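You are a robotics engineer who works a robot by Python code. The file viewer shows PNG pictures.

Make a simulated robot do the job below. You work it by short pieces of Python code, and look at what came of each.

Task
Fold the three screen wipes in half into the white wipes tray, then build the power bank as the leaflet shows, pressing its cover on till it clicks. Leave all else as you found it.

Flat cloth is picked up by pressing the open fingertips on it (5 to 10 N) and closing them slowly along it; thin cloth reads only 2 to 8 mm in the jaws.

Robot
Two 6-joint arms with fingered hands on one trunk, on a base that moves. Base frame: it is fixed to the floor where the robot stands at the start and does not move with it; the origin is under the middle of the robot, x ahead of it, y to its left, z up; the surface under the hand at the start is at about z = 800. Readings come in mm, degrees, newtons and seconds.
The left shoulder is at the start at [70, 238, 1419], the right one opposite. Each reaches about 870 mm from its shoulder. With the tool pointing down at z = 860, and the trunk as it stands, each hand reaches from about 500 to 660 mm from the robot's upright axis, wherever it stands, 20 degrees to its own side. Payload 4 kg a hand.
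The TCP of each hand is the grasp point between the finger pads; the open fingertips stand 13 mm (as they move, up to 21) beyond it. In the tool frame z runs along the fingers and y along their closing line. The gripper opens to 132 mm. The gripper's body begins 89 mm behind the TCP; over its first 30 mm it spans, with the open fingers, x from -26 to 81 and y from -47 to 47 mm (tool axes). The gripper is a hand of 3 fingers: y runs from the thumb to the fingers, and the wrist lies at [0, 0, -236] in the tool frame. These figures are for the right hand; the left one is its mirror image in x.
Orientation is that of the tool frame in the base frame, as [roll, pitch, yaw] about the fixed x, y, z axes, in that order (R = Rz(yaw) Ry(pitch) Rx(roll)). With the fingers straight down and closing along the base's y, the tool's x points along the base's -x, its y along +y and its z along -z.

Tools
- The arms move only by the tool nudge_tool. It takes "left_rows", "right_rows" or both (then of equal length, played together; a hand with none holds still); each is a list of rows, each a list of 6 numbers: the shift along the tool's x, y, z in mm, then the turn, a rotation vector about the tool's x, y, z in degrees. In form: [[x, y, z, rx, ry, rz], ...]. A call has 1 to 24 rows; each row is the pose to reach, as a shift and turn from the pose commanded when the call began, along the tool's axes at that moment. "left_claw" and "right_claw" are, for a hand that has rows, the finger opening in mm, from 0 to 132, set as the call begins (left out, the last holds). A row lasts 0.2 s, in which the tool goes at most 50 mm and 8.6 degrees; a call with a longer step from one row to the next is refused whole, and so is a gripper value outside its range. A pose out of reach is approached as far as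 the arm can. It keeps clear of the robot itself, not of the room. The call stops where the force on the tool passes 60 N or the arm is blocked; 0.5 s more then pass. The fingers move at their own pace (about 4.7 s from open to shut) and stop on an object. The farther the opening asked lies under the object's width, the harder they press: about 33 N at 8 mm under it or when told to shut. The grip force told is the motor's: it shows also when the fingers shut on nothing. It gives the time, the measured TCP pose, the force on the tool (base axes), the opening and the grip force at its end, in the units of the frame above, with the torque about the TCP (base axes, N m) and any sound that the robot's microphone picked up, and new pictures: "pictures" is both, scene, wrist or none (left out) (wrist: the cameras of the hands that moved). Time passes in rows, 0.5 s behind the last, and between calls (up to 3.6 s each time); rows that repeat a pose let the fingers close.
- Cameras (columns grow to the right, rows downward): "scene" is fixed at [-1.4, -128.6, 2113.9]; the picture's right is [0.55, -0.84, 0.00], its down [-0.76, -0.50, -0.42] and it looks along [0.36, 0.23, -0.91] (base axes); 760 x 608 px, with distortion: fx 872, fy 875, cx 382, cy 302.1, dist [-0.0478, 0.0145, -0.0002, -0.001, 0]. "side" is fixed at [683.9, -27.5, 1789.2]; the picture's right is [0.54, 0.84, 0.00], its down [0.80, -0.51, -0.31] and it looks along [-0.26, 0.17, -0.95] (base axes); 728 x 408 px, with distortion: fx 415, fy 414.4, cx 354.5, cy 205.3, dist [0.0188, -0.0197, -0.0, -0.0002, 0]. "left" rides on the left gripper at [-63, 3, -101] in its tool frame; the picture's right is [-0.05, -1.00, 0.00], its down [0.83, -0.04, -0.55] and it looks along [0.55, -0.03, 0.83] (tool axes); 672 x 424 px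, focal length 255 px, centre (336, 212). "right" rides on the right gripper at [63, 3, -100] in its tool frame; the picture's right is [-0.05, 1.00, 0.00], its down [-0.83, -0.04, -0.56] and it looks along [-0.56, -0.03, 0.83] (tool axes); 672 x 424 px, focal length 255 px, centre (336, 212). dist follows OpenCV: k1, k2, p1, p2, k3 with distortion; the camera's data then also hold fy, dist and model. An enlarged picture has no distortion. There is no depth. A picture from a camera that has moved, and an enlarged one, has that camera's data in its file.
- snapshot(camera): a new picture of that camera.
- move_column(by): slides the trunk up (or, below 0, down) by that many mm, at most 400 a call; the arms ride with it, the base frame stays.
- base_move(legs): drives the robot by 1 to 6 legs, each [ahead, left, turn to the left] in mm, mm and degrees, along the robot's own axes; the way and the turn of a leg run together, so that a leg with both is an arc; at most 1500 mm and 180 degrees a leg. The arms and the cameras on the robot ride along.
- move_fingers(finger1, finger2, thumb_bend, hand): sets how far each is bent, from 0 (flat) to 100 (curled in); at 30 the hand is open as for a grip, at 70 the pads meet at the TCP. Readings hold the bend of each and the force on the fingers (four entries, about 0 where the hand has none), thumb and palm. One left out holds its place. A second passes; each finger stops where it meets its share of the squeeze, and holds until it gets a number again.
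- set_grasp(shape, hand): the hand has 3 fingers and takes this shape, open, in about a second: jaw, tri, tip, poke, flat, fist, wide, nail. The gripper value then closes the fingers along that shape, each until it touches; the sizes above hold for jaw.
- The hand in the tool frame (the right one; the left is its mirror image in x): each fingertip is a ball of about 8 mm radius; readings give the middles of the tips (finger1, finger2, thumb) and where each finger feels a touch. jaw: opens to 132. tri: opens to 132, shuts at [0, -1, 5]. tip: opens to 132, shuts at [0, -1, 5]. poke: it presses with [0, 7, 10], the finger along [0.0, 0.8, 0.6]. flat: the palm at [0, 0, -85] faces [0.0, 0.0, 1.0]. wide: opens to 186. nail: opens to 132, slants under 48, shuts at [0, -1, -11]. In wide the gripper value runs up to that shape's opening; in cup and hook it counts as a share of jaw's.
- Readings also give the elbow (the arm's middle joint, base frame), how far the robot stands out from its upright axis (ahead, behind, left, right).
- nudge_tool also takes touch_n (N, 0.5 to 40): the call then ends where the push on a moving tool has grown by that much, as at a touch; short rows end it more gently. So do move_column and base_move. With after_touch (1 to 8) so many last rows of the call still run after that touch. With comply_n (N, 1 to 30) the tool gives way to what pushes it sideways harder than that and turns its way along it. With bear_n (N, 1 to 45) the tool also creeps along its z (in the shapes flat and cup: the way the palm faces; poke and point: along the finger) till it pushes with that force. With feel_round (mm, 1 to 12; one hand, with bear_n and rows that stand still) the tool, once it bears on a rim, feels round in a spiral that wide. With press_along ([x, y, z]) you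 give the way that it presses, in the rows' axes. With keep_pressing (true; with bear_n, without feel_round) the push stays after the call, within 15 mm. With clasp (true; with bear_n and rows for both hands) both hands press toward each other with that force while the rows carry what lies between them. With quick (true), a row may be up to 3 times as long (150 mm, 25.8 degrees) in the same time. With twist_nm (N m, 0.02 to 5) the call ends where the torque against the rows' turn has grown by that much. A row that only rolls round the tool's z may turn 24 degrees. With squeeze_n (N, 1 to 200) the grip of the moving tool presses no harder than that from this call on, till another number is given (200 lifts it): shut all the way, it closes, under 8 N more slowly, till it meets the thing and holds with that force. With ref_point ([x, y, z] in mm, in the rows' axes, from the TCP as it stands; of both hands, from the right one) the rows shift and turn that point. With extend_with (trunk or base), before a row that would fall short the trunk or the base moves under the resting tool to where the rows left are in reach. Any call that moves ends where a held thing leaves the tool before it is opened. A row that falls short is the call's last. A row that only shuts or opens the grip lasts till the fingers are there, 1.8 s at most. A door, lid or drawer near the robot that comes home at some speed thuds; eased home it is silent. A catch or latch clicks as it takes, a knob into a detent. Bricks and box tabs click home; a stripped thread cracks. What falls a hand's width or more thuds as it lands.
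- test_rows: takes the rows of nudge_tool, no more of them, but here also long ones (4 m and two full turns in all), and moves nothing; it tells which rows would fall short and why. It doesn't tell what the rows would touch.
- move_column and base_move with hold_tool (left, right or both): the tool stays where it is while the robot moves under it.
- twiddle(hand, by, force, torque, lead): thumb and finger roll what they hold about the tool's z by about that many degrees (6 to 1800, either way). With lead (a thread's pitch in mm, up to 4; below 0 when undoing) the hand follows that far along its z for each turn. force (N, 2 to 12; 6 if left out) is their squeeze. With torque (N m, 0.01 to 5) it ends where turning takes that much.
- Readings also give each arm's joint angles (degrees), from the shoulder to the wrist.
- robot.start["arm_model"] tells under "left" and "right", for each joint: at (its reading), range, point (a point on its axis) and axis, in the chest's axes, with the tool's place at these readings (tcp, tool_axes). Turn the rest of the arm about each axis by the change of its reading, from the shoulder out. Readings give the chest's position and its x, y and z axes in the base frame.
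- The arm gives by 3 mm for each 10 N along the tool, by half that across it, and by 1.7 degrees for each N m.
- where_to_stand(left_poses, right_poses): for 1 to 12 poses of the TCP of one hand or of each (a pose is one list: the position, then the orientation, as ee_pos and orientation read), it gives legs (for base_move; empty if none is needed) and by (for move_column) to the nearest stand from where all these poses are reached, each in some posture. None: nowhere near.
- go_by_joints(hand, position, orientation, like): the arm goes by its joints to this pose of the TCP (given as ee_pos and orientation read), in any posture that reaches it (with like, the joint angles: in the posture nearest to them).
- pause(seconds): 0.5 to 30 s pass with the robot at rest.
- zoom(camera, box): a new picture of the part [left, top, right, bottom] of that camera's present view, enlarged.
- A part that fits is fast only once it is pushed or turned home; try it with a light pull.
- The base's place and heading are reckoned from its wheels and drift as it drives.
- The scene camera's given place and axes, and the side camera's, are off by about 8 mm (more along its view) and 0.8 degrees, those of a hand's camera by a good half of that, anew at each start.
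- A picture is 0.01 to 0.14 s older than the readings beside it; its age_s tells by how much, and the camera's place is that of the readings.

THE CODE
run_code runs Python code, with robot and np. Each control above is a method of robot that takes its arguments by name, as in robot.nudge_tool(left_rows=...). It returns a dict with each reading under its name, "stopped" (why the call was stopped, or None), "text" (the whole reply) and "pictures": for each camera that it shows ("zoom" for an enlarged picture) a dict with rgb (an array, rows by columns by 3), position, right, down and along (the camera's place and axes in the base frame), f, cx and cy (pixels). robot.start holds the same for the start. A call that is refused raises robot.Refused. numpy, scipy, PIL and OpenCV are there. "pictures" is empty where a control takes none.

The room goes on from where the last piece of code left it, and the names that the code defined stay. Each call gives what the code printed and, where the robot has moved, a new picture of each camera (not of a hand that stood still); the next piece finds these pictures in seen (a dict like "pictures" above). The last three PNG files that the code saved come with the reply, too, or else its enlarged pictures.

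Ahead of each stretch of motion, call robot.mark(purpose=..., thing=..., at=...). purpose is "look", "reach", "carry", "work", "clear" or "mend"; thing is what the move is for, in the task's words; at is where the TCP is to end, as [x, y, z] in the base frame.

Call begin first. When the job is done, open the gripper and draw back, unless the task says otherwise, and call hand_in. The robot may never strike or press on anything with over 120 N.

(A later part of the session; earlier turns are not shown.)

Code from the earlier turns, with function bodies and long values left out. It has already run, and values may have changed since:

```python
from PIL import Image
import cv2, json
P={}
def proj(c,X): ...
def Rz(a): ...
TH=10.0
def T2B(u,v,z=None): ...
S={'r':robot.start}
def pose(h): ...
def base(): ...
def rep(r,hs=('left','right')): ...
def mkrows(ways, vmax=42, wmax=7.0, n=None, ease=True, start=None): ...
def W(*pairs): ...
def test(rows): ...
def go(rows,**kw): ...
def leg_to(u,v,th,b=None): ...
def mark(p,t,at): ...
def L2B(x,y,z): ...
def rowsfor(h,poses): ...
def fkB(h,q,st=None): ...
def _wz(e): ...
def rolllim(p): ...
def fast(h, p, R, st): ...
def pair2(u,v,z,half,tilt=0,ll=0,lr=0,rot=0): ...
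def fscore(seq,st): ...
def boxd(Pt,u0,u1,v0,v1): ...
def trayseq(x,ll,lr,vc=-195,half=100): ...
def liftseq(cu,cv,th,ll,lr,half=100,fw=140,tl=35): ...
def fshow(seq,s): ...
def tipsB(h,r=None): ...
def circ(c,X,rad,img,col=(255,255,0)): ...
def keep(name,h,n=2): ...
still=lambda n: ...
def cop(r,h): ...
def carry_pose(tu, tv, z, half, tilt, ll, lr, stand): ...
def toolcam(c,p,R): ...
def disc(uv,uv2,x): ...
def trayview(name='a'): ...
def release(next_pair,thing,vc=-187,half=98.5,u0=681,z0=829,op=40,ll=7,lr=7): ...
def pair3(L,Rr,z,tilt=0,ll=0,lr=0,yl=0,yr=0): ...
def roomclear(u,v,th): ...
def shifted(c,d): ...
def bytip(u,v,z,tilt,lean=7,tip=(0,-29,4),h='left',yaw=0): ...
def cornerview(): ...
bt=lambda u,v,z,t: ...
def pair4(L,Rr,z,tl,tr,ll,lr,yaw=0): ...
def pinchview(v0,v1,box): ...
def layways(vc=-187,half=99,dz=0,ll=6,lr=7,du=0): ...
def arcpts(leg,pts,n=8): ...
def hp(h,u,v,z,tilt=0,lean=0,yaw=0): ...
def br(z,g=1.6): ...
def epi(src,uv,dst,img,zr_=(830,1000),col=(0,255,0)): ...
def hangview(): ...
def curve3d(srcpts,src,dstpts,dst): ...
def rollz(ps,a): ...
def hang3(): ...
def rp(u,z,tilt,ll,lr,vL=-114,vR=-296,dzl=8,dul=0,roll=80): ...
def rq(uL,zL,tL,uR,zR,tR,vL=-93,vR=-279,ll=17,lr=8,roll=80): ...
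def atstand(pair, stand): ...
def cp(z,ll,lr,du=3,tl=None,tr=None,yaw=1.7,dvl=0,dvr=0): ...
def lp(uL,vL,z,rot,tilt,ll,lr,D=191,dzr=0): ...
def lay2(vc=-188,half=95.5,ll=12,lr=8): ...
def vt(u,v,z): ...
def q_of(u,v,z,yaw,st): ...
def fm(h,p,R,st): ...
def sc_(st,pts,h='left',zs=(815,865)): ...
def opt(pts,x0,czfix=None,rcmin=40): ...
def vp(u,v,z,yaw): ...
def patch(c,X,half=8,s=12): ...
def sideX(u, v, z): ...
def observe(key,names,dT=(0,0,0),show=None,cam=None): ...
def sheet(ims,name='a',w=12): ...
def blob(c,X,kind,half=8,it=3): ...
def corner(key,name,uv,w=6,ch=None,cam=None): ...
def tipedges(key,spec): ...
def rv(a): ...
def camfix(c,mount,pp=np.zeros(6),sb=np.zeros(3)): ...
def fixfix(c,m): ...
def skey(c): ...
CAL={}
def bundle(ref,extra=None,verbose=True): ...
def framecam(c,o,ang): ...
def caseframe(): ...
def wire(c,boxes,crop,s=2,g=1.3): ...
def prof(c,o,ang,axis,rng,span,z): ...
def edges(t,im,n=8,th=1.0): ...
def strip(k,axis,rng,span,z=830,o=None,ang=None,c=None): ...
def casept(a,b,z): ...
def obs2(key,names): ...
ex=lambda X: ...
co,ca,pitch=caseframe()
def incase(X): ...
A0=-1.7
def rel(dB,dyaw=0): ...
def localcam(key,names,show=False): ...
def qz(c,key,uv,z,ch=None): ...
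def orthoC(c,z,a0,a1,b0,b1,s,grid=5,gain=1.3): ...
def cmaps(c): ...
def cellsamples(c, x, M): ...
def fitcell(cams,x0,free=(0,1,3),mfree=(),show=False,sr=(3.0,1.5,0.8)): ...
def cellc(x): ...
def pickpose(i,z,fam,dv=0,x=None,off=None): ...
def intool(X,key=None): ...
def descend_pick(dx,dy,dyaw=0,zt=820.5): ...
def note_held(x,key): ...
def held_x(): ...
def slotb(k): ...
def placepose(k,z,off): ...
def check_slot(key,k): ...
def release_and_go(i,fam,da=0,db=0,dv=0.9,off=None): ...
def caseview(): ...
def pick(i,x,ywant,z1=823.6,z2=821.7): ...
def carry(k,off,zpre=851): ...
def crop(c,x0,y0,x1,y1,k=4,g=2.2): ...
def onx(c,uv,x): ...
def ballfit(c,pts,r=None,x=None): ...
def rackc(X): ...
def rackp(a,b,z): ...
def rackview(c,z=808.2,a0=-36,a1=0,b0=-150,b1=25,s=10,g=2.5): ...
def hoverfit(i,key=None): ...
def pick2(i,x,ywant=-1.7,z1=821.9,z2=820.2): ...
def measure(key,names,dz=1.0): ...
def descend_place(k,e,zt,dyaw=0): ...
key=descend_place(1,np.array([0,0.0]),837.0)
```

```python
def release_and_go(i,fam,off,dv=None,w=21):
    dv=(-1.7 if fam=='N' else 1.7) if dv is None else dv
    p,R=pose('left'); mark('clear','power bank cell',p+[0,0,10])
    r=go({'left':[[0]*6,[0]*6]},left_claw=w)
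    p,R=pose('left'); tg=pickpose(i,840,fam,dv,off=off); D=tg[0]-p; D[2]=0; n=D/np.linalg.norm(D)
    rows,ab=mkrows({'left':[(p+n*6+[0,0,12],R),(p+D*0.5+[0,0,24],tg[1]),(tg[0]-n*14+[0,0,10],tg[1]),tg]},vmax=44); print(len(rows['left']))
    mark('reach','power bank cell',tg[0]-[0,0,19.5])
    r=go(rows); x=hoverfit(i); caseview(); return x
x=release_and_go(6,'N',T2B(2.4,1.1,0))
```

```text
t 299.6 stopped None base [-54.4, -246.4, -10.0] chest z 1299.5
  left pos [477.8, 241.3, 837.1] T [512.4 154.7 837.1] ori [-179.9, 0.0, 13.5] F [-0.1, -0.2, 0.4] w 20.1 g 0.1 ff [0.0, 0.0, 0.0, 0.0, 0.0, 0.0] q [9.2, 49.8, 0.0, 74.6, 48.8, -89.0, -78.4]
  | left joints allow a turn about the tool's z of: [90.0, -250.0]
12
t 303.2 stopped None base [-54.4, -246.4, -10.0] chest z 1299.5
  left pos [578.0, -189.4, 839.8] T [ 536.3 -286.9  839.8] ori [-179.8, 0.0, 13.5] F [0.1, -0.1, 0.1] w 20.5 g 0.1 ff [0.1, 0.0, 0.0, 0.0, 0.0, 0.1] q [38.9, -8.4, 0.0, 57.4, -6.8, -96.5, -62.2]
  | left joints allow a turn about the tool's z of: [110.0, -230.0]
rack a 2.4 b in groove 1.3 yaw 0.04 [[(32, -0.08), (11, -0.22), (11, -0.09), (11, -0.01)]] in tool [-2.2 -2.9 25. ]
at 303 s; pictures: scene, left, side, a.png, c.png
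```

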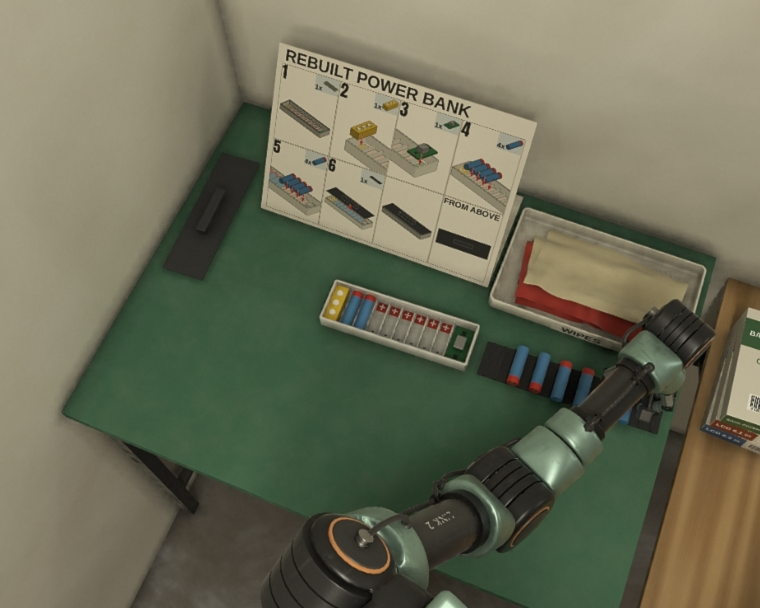

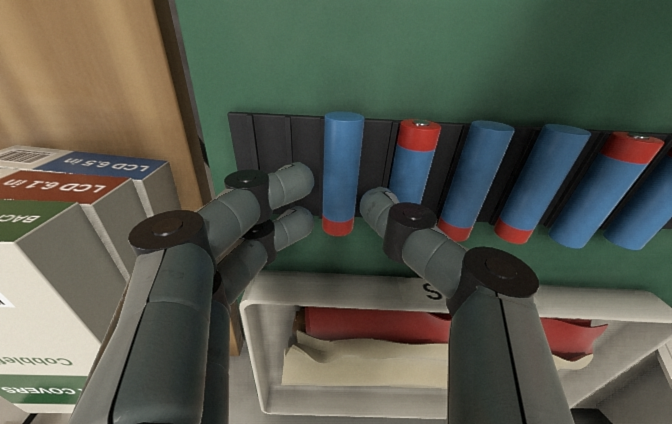

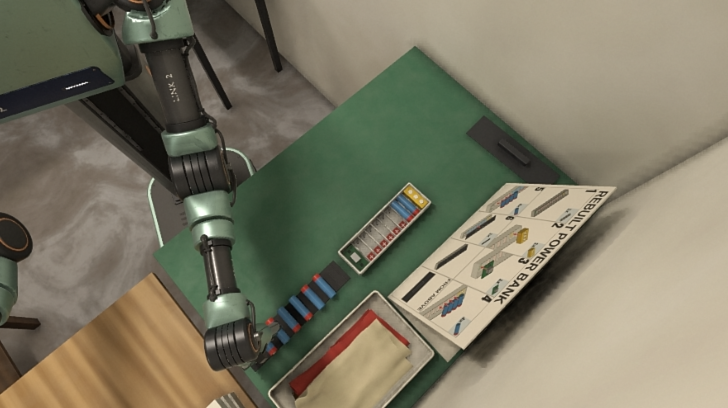

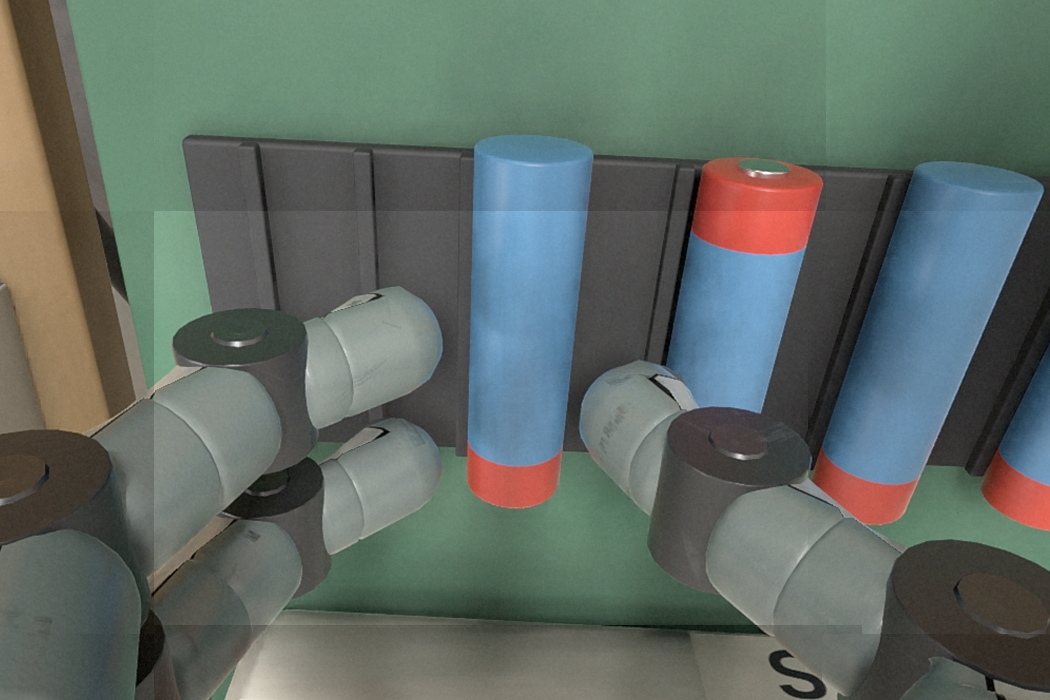

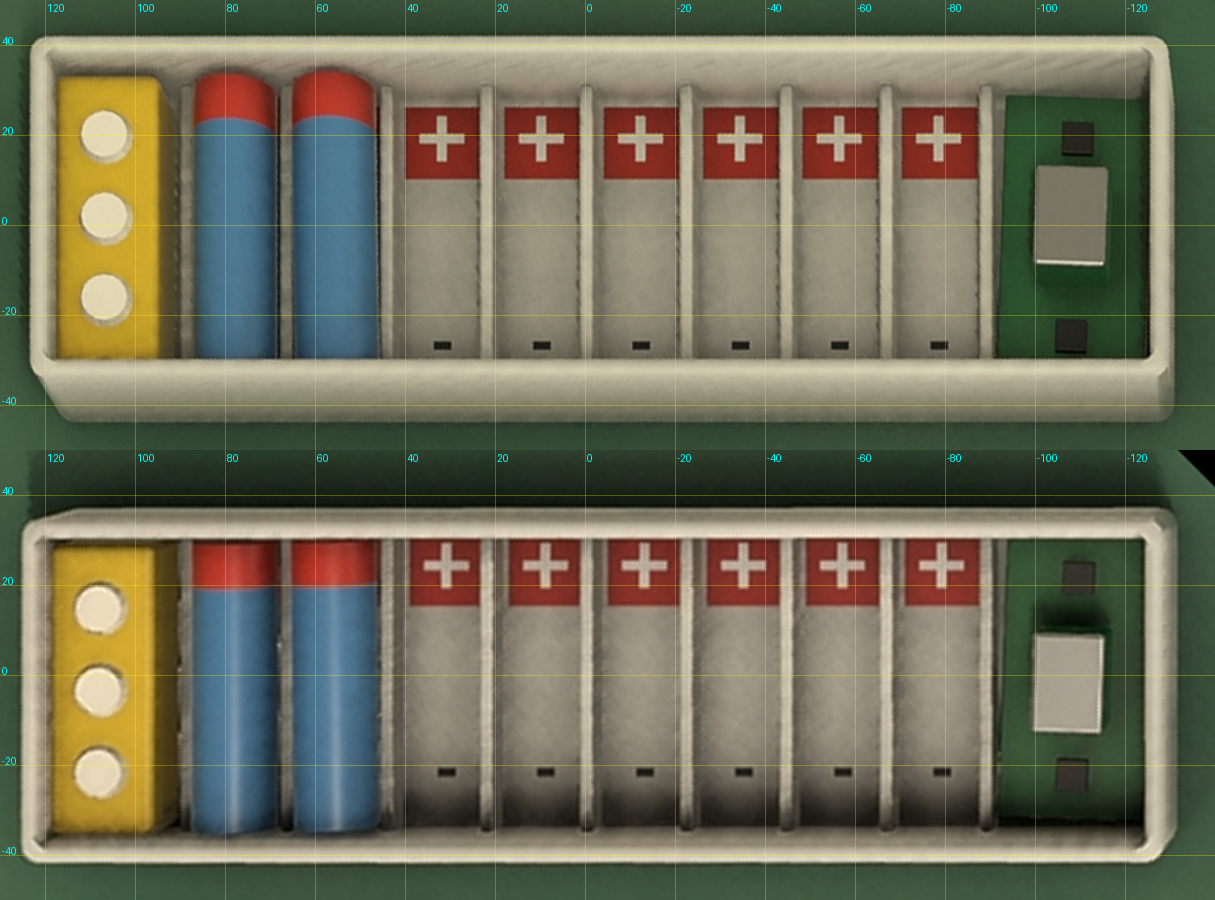

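```python
def pick2(i,x,ywant=-1.7,z1=821.0,sh=-0.6):
    t=intool(cellc(x)); p,R=pose('left'); h=p[2]-z1; d=R@np.array([t[0],t[1]-ywant,0]); d[2]=0
    mark('reach','power bank cell',p+d+[0,0,z1-p[2]])
    n=max(3,int(np.ceil(h/4.8))); r=go({'left':[rel(d*min(1,(k+1)/1.0)+[0,0,-h*(k+1)/n]) for k in range(n)]},touch_n=4)
    if pose('left')[0][2]>822.8: print('too high'); return None
    r=go({'left':[[0,sh,0.3,0,0,0],[0,sh,0.3,0,0,0],[0,sh,0.3,0,0,0]]},left_claw=6,squeeze_n=10); print(r['left_fingertips'],r['left_finger forces'])
    if not(11<r['left_gripper_width']<19 and r['left_grip_force']>6): return None
    key='K%db'%i; c=camfix(keep(key,'left',3),CAL['m'])
    x2,M,info,ims=fitcell([c],x); print('held at',intool(cellc(x2)),round(x2[3]-TH,2),info); note_held(x2,key)
    Image.fromarray(br({'rgb':c['rgb'][250:900,550:1500]},1.3)).save('a.png'); return x2
x2=pick2(6,x,ywant=-2.6)
```

```text
t 304.3 stopped None base [-54.4, -246.4, -10.0] chest z 1299.5
  left pos [575.5, -189.9, 821.2] T [ 533.8 -286.9  821.2] ori [-179.8, 0.0, 13.5] F [0.2, -0.5, 0.6] w 20.5 g 0.0 ff [0.0, 0.0, 0.0, 0.0, 0.9, 0.1] q [38.4, -8.3, 0.0, 54.9, -6.7, -93.5, -61.9]
  | left joints allow a turn about the tool's z of: [110.0, -230.0]
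t 305.5 stopped None base [-54.4, -246.4, -10.0] chest z 1299.5
  left pos [575.9, -188.9, 820.6] T [ 534.3 -286.   820.6] ori [-179.8, 0.0, 13.5] F [-0.1, -0.4, 1.0] w 14.5 g 9.8 ff [4.0, 4.7, 0.0, 0.1, 8.5, 0.0] q [38.4, -8.2, 0.0, 54.7, -6.6, -93.3, -62.0]
  | left joints allow a turn about the tool's z of: [110.0, -230.0]
[[-12.1, 14.9, 4.4], [11.9, 14.7, 4.9], [0.0, -15.5, 4.0]] [4.0, 4.7, 0.0, 0.1, 8.5, 0.0]
held at [ 0.1 -0.5  5.8] 3.67 [[(22, -0.06), (11, -0.24), (11, -0.08), (11, -0.0)]]
at 306 s; pictures: scene, left, side, a.png
```

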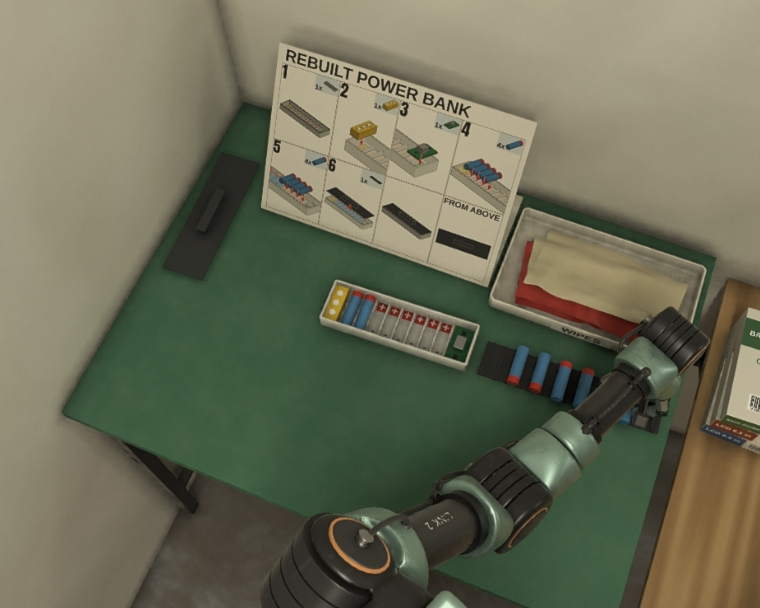

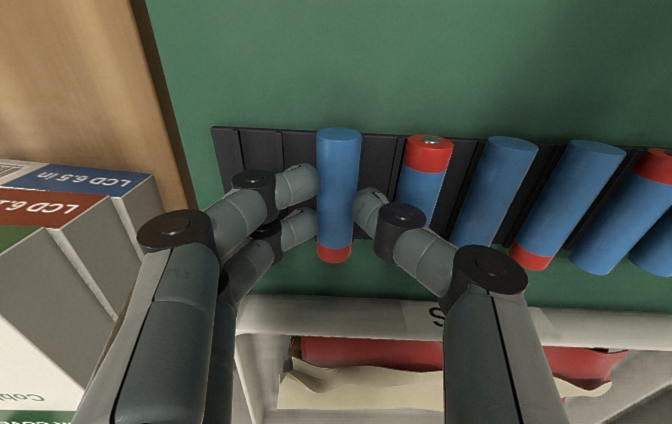

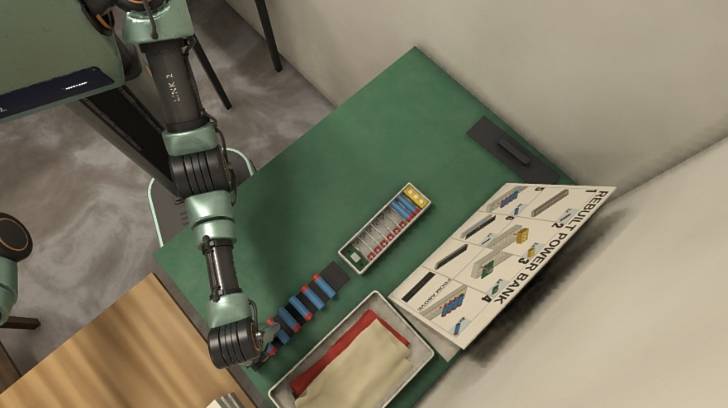

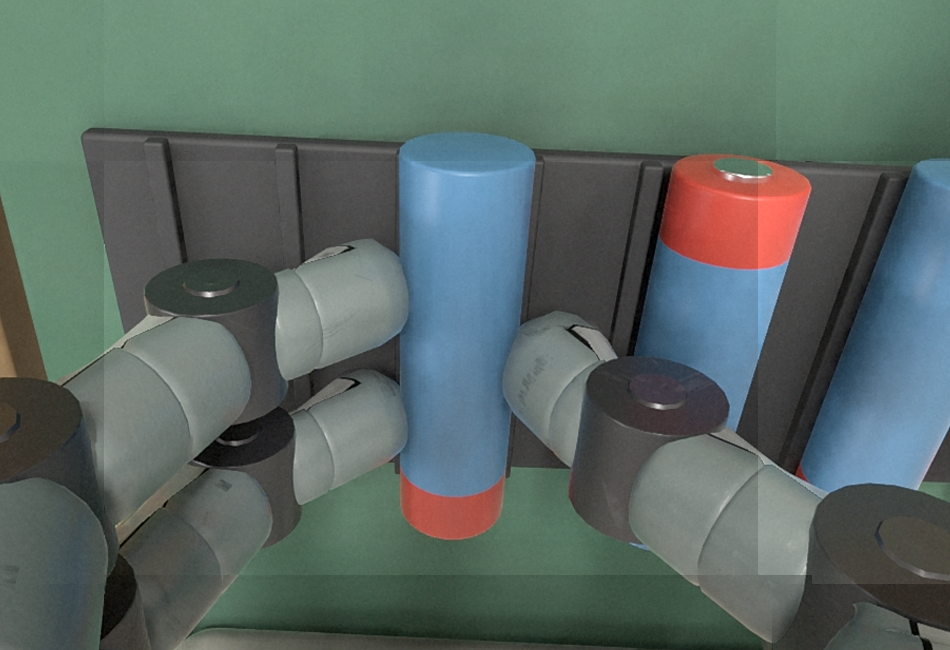

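```python
key=carry(2,Rz(ca)@np.array([0.1,0.3,0]))
print(S['r']['left_fingertips'])
if key and S['r']['left_grip_force']>6: x=measure(key,['M3','M4','M5'],dz=0.6); print(A0,slotb(2))
```

```text
12 -76.5 -76.6 every row is in reach
left fingertips at the last pose, as n
t 308.9 stopped None base [-54.4, -246.4, -10.0] chest z 1299.5
  left pos [483.0, 220.0, 850.3] T [513.9 132.8 850.3] ori [-179.9, 0.0, 13.5] F [-0.1, -0.2, -0.4] w 14.2 g 9.5 ff [4.0, 4.7, 0.1, 0.0, 8.3, 0.0] q [10.0, 48.7, 0.0, 78.4, 47.6, -92.2, -75.4]
  | left joints allow a turn about the tool's z of: [90.0, -240.0]
[[-12.1, 14.9, 4.4], [11.9, 14.7, 4.9], [0.0, -15.5, 4.0]]
mark offsets (case axes) [[0.24, 0.08], [0.27, 0.05], [0.3, 0.07]]
held model [ -0.7  33.2 843.9] | z fixed [ -0.6  33.2 843.9] -0.11 [[(25, 0.29), (11, -0.3), (11, -0.16), (11, -0.04)]] | z free [ -0.8  33.2 844.3] -0.19 [[(24, 0.3), (11, -0.2), (11, -0.04), (11, 0.08)]]
-1.7 33.34077997637145
at 309 s; pictures: scene, left, side, a.png
```

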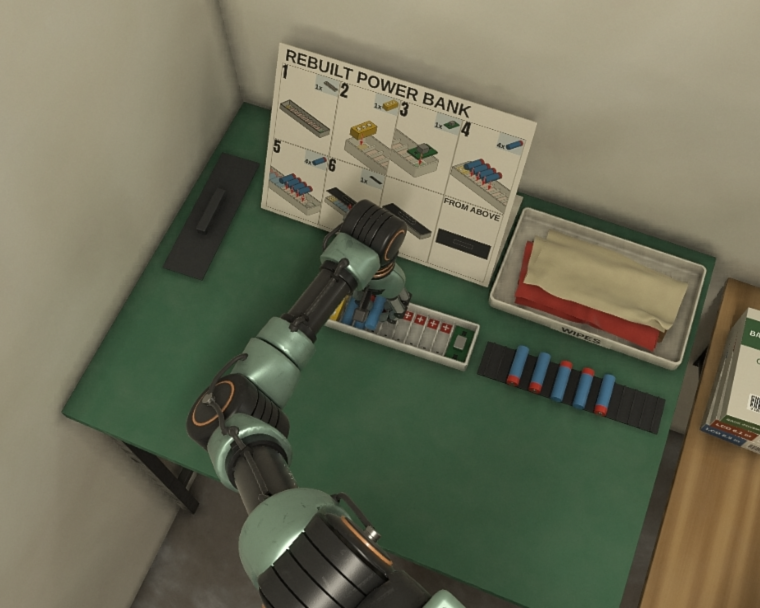

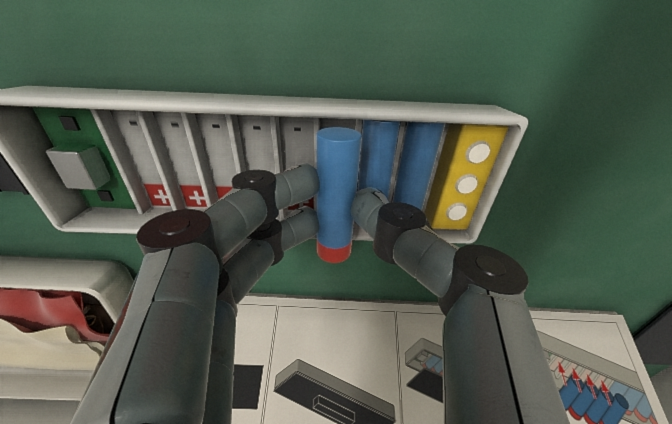

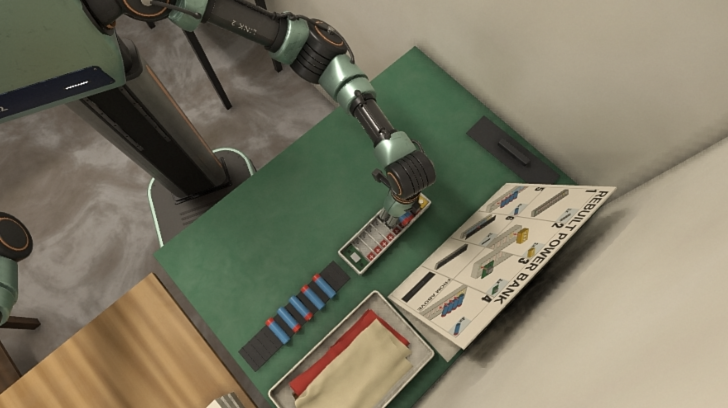

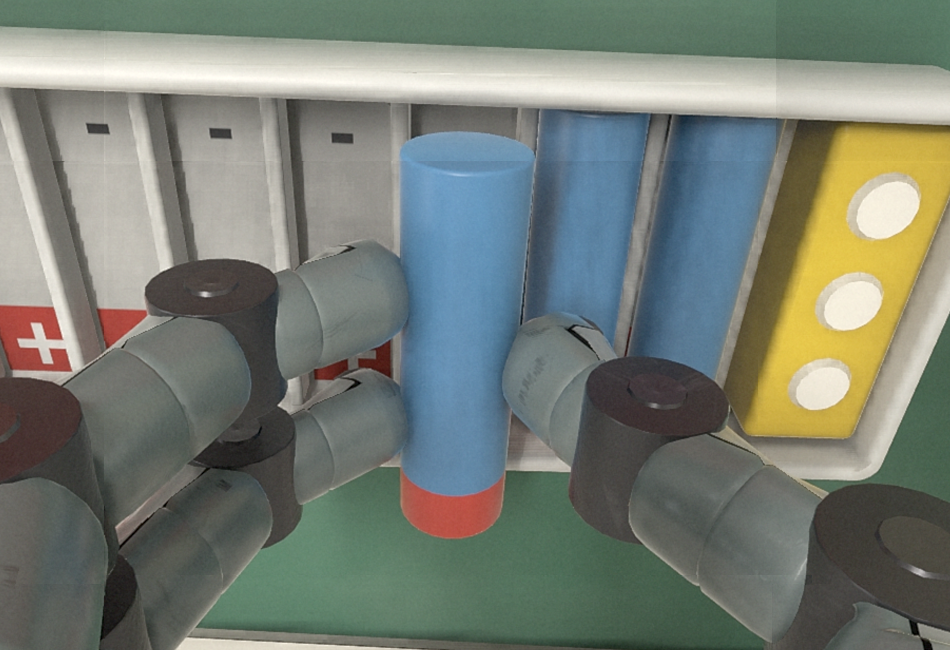

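```python
key=descend_place(2,np.array([-0.9,0.0]),836.8)
x=measure(key,['M3','M4','M5'],dz=0.2)
```

```text
corr [-0.9  0. ] 0 13.5
t 310.4 stopped None base [-54.4, -246.4, -10.0] chest z 1299.5
  left pos [481.6, 219.7, 837.1] T [512.4 132.7 837.1] ori [-179.9, 0.0, 13.5] F [0.0, -0.3, -0.2] w 14.2 g 9.7 ff [4.0, 4.6, 0.0, 0.1, 8.3, 0.0] q [9.7, 47.5, 0.0, 77.0, 46.5, -90.7, -76.2]
  | left joints allow a turn about the tool's z of: [90.0, -250.0]
mark offsets (case axes) [[0.31, 0.06], [0.37, 0.03], [0.36, 0.04]]
held model [ -2.2  33.3 831.1] | z fixed [ -2.1  33.3 831.1] -0.36 [[(24, 0.05), (11, -0.07), (4, 0.31), (11, 0.2)]] | z free [ -1.3  33.4 830.2] -0.37 [[(25, 0.0), (11, -0.12), (7, 0.02), (11, 0.11)]]
at 310 s; pictures: scene, left, side, a.png
```

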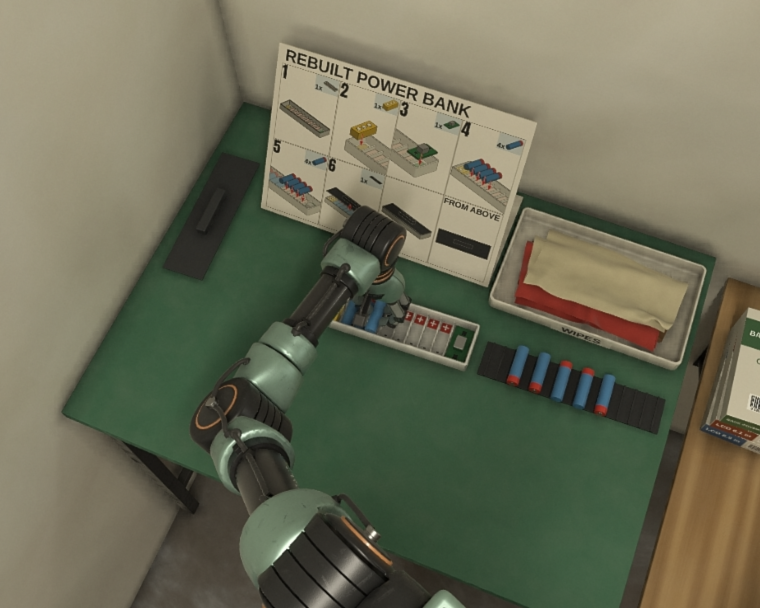

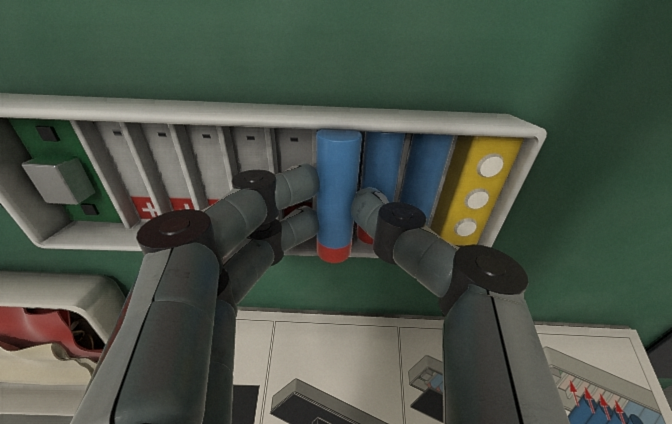

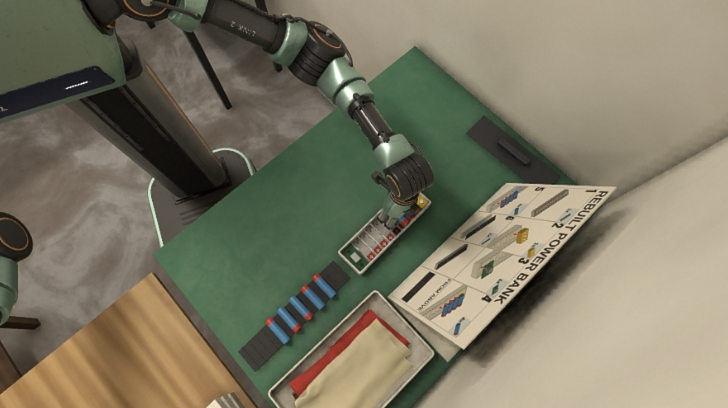

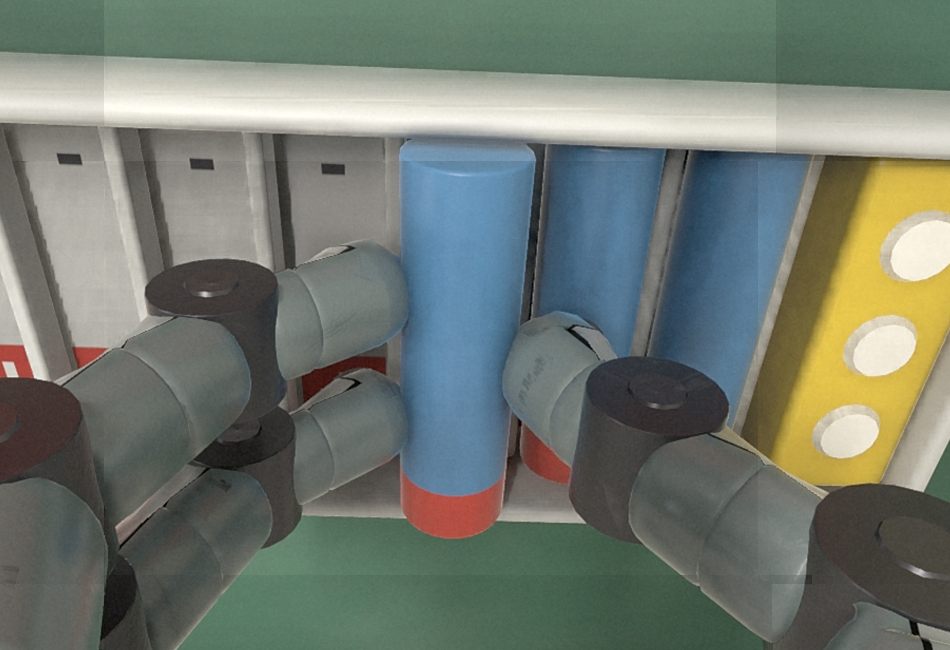

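```python
x=release_and_go(5,'N',T2B(1.2,0.5,0),dv=-2.6)
```

```text
t 311.6 stopped None base [-54.4, -246.4, -10.0] chest z 1299.5
  left pos [482.1, 219.7, 837.4] T [512.9 132.6 837.4] ori [-179.9, 0.0, 13.5] F [0.0, -0.3, 0.1] w 20.8 g 0.0 ff [0.1, 0.1, 0.1, 0.1, 0.0, 0.1] q [9.9, 47.4, 0.0, 76.9, 46.4, -90.8, -76.3]
  | left joints allow a turn about the tool's z of: [90.0, -250.0]
11
t 315.0 stopped None base [-54.4, -246.4, -10.0] chest z 1299.5
  left pos [564.9, -154.4, 841.7] T [ 529.5 -250.1  841.7] ori [179.7, -0.1, 13.0] F [0.0, -0.1, 0.4] w 21.1 g 0.0 ff [0.0, 0.1, 0.1, 0.0, 0.0, 0.0] q [33.9, -5.1, 0.0, 66.7, -4.0, -100.2, -65.1]
  | left joints allow a turn about the tool's z of: [100.0, -230.0]
rack a 2.9 b in groove 1.3 yaw -0.28 [[(32, -0.11), (11, -0.09), (11, -0.41), (0, None)]] in tool [ 3.  -2.  27.3]
at 315 s; pictures: scene, left, side, a.png, c.png
```

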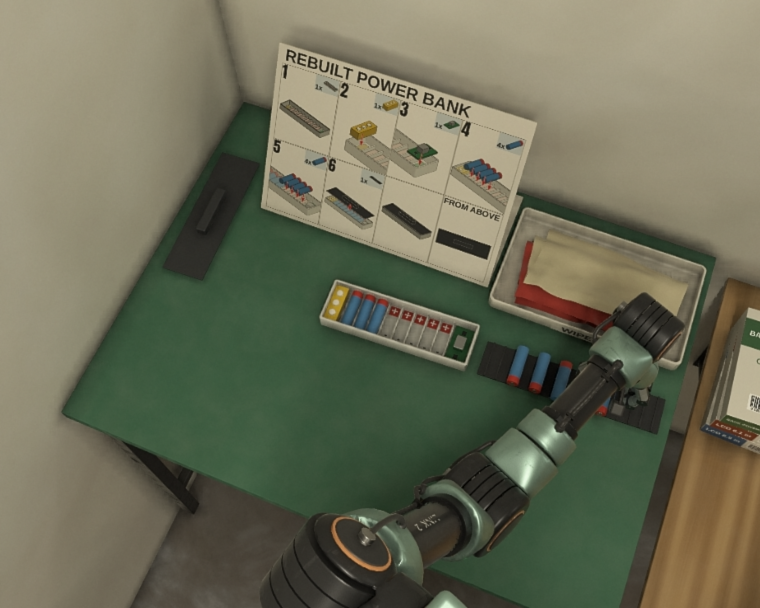

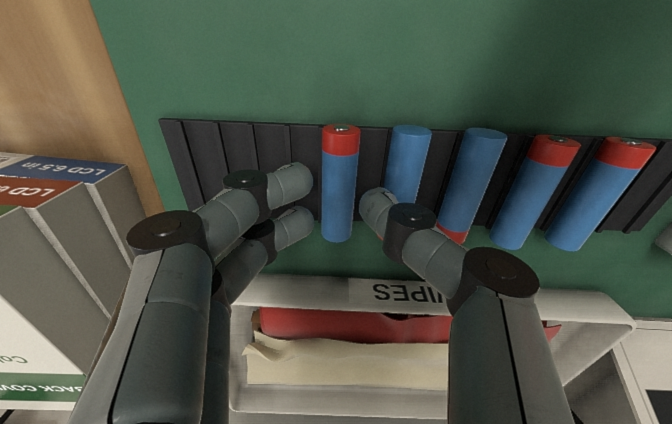

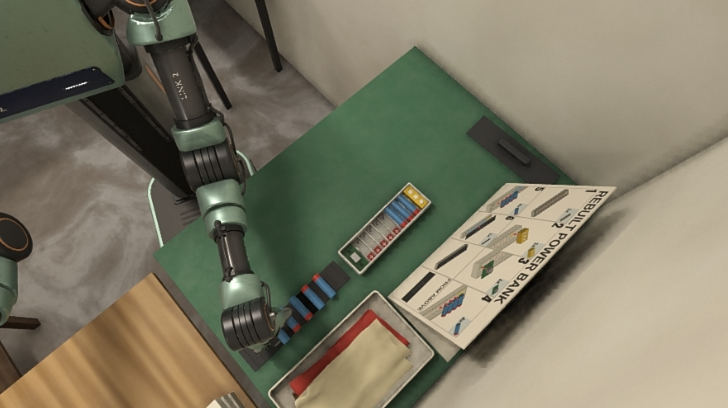

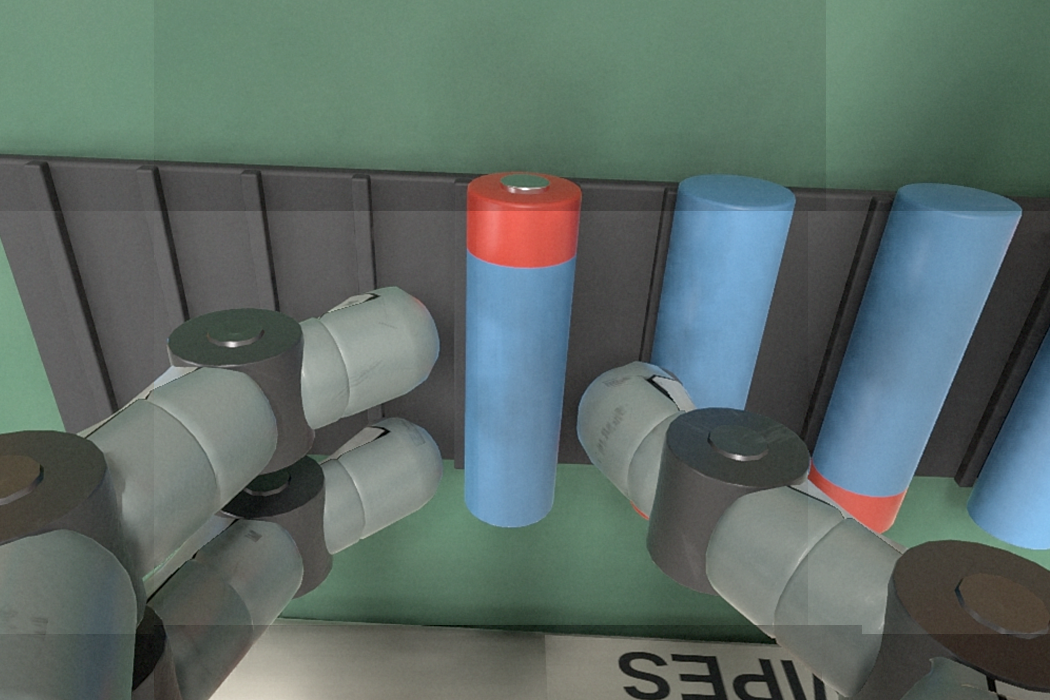

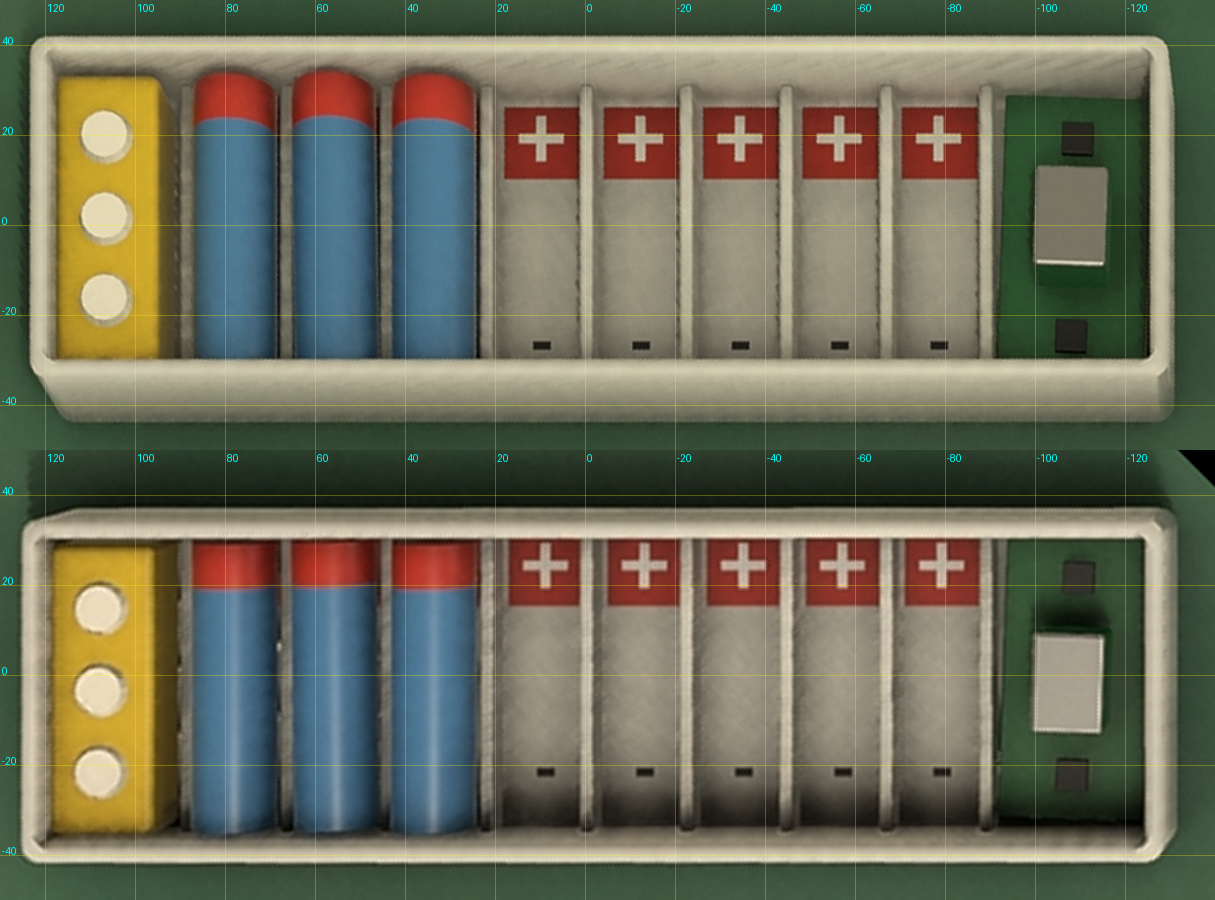

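```python
c=camfix(P['K5a'],CAL['m']); x0=x.copy(); x0[2]=814.9; x,M,info,_=fitcell([c],x0); print(intool(cellc(x)),info)
x2=pick2(5,x,ywant=-2.5)
```

```text
[ 2.9 -2.  26.8] [[(32, -0.1), (11, -0.09), (11, -0.27), (0, None)]]
t 316.5 stopped None base [-54.4, -246.4, -10.0] chest z 1299.5
  left pos [568.1, -154.7, 820.6] T [ 532.6 -251.   820.6] ori [179.7, -0.1, 13.0] F [0.0, -0.1, -0.1] w 21.1 g 0.0 ff [0.0, 0.0, 0.0, 0.0, 0.2, 0.1] q [34.4, -4.8, 0.0, 62.1, -3.8, -96.1, -64.9]
  | left joints allow a turn about the tool's z of: [100.0, -230.0]
t 317.9 stopped None base [-54.4, -246.4, -10.0] chest z 1299.5
  left pos [567.9, -154.6, 820.5] T [ 532.4 -250.9  820.5] ori [179.7, -0.1, 13.0] F [0.2, 0.1, 0.6] w 12.9 g 9.7 ff [4.1, 5.7, 0.1, 0.1, 9.8, 0.0] q [34.3, -4.8, 0.0, 62.2, -3.8, -96.1, -64.9]
  | left joints allow a turn about the tool's z of: [100.0, -230.0]
[[-11.7, 14.6, 5.6], [12.3, 13.6, 5.5], [1.2, -15.1, 3.3]] [4.1, 5.7, 0.1, 0.1, 9.8, 0.0]
held at [-0.1 -0.9  5.6] 183.63 [[(25, -0.0), (11, -0.11), (11, -0.31), (0, None)]]
at 318 s; pictures: scene, left, side, a.png
```

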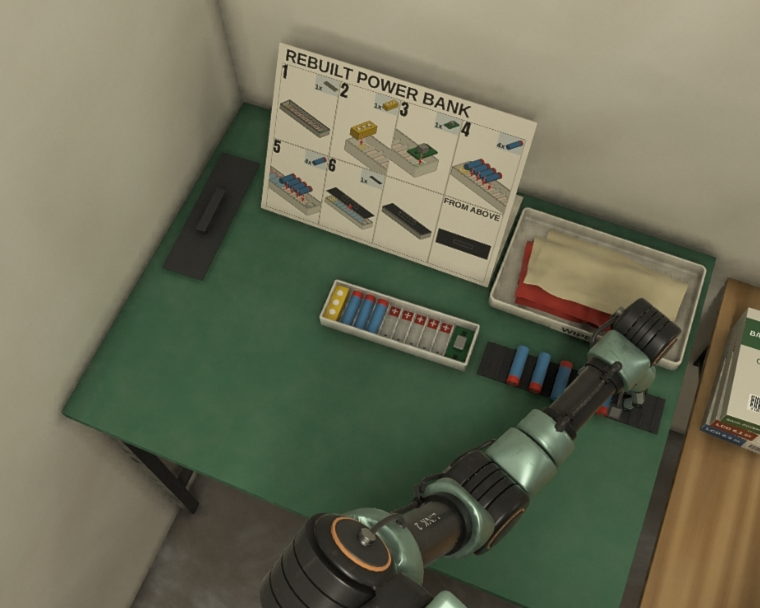

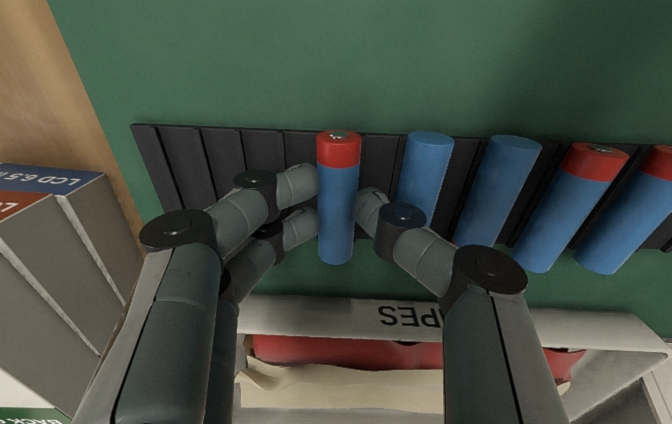

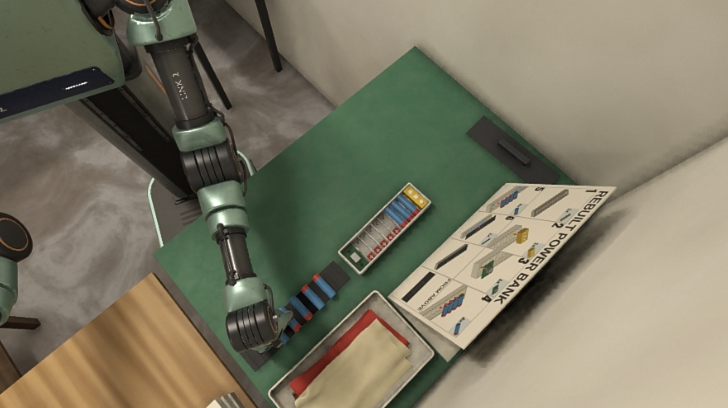

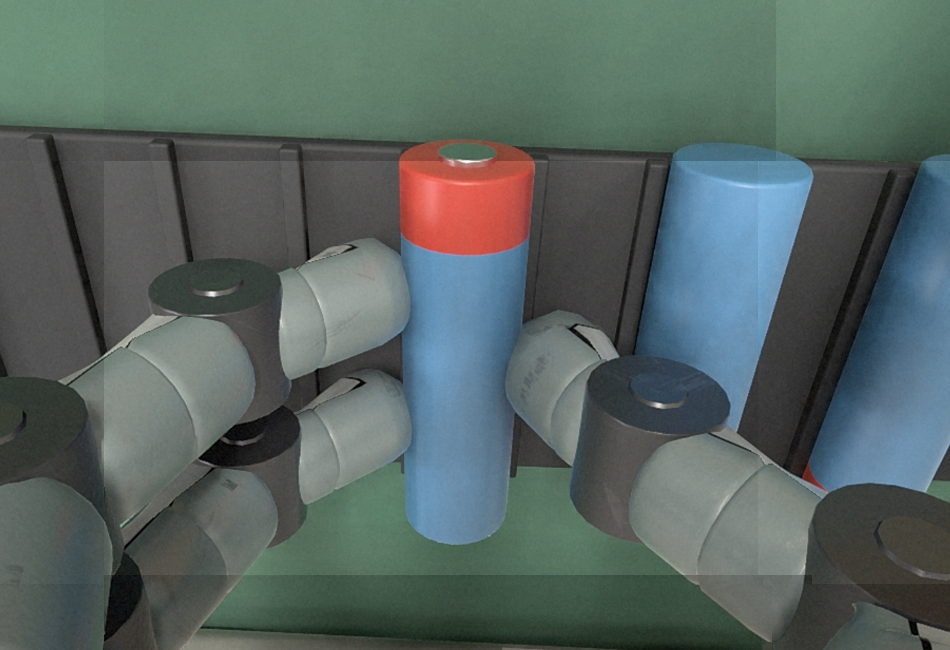

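```python
key=carry(3,Rz(ca)@np.array([0.2,0.2,0]))
print(S['r']['left_fingertips'])
c=camfix(P[key],CAL['m']); im=br(c,1.2).copy()
for n_,X in CAL['X'].items():
    u=proj(c,[X])[0]
    if 0<u[0]<2016 and 0<u[1]<1272: cv2.circle(im,tuple(np.round(u).astype(int)),3,(0,255,255),-1); cv2.putText(im,n_,(int(u[0])+5,int(u[1])),0,0.5,(0,255,255),1)
Image.fromarray(im[200:950,300:1700]).save('b.png')
```

```text
24 -77.0 102.9 every row is in reach
left fingertips at the last pose, as n
t 323.8 stopped None base [-54.4, -246.4, -10.0] chest z 1299.5
  left pos [487.3, 200.7, 850.4] T [514.7 113.  850.4] ori [-179.8, 0.0, -167.5] F [-0.1, 0.0, -0.3] w 13.2 g 9.8 ff [5.1, 5.1, 0.0, 0.1, 10.0, 0.0] q [11.0, 46.4, 0.0, 79.9, 45.6, -93.7, 105.0]
  | left joints allow a turn about the tool's z of: [270.0, -60.0]
[[-11.7, 14.6, 5.6], [12.5, 14.1, 6.3], [1.2, -15.1, 3.3]]
at 324 s; pictures: scene, left, side, b.png
```

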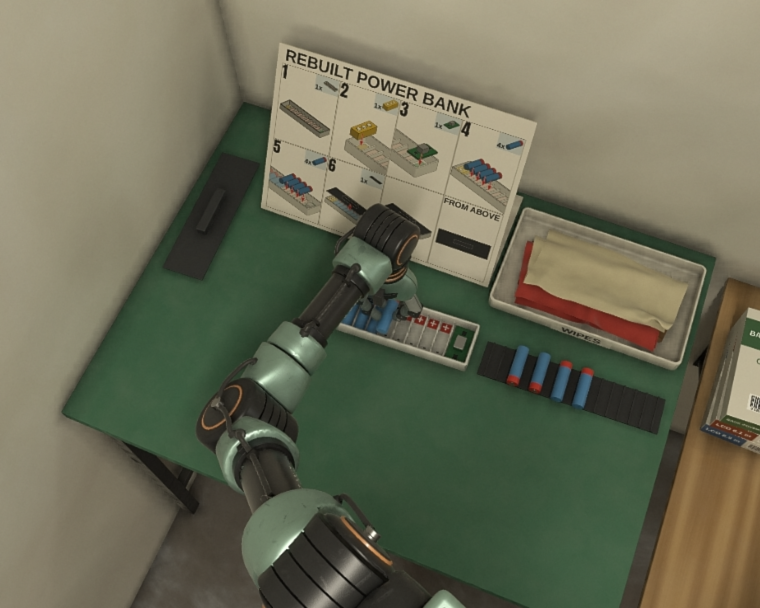

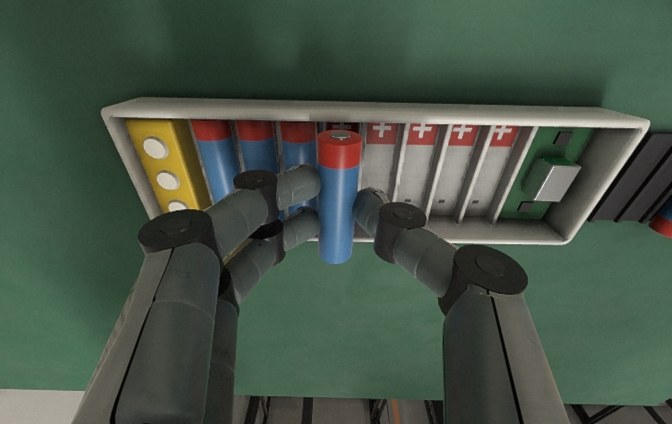

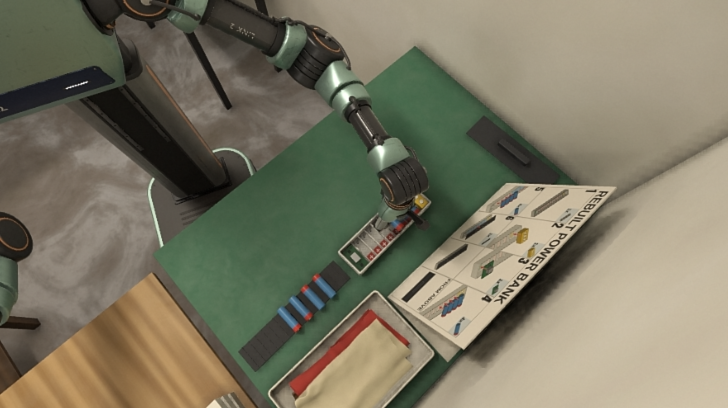

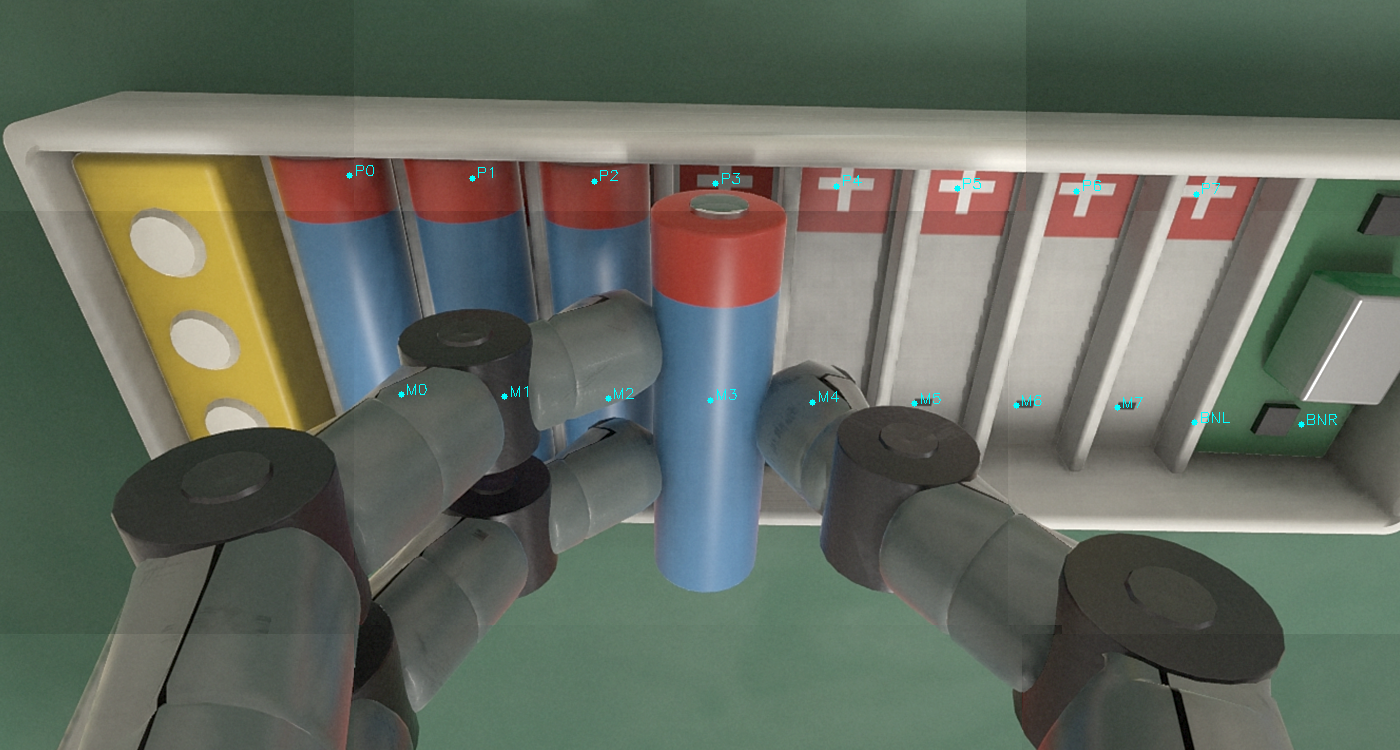

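```python
x=measure(key,['M5','M6','M7'],dz=0.2); print(A0,slotb(3))
c=localcam(key,['M5','M6','M7'])
def rimover(c,k):
    im=cv2.resize(br({'rgb':c['rgb'][300:850,780:1280]},1.2),None,fx=2,fy=2,interpolation=cv2.INTER_CUBIC).copy()
    for a,z,col in [(32.0,829,(0,255,255)),(-35.4,829,(0,255,255)),(32.0,806,(255,0,255)),(-35.4,806,(255,0,255))]:
        for b in np.arange(slotb(k)-40,slotb(k)+40,4):
            u=(proj(c,[casept(a,b,z)])[0]-[780,300]+0.5)*2; cv2.circle(im,tuple(np.round(u).astype(int)),2,col,-1)
    return im
Image.fromarray(np.hstack([rimover(c,3),rimover(localcam('S2c',['M3','M4','M5']),2)])).save('a.png')
```

```text
mark offsets (case axes) [[0.42, -1.69], [0.4, -1.74], [0.44, -1.83]]
held model [ -1.2  13.8 844.6] | z fixed [ -1.4  13.7 844.6] -0.83 [[(20, 0.14), (11, 0.08), (11, 0.23), (0, None)]] | z free [ -2.   13.5 843.5] -0.54 [[(21, 0.29), (11, -0.03), (11, -0.08), (0, None)]]
-1.7 11.11359332545715
mark offsets (case axes) [[0.42, -1.69], [0.4, -1.74], [0.44, -1.83]]
mark offsets (case axes) [[0.24, 0.08], [0.27, 0.05], [0.3, 0.07]]
at 324 s; pictures: a.png
```

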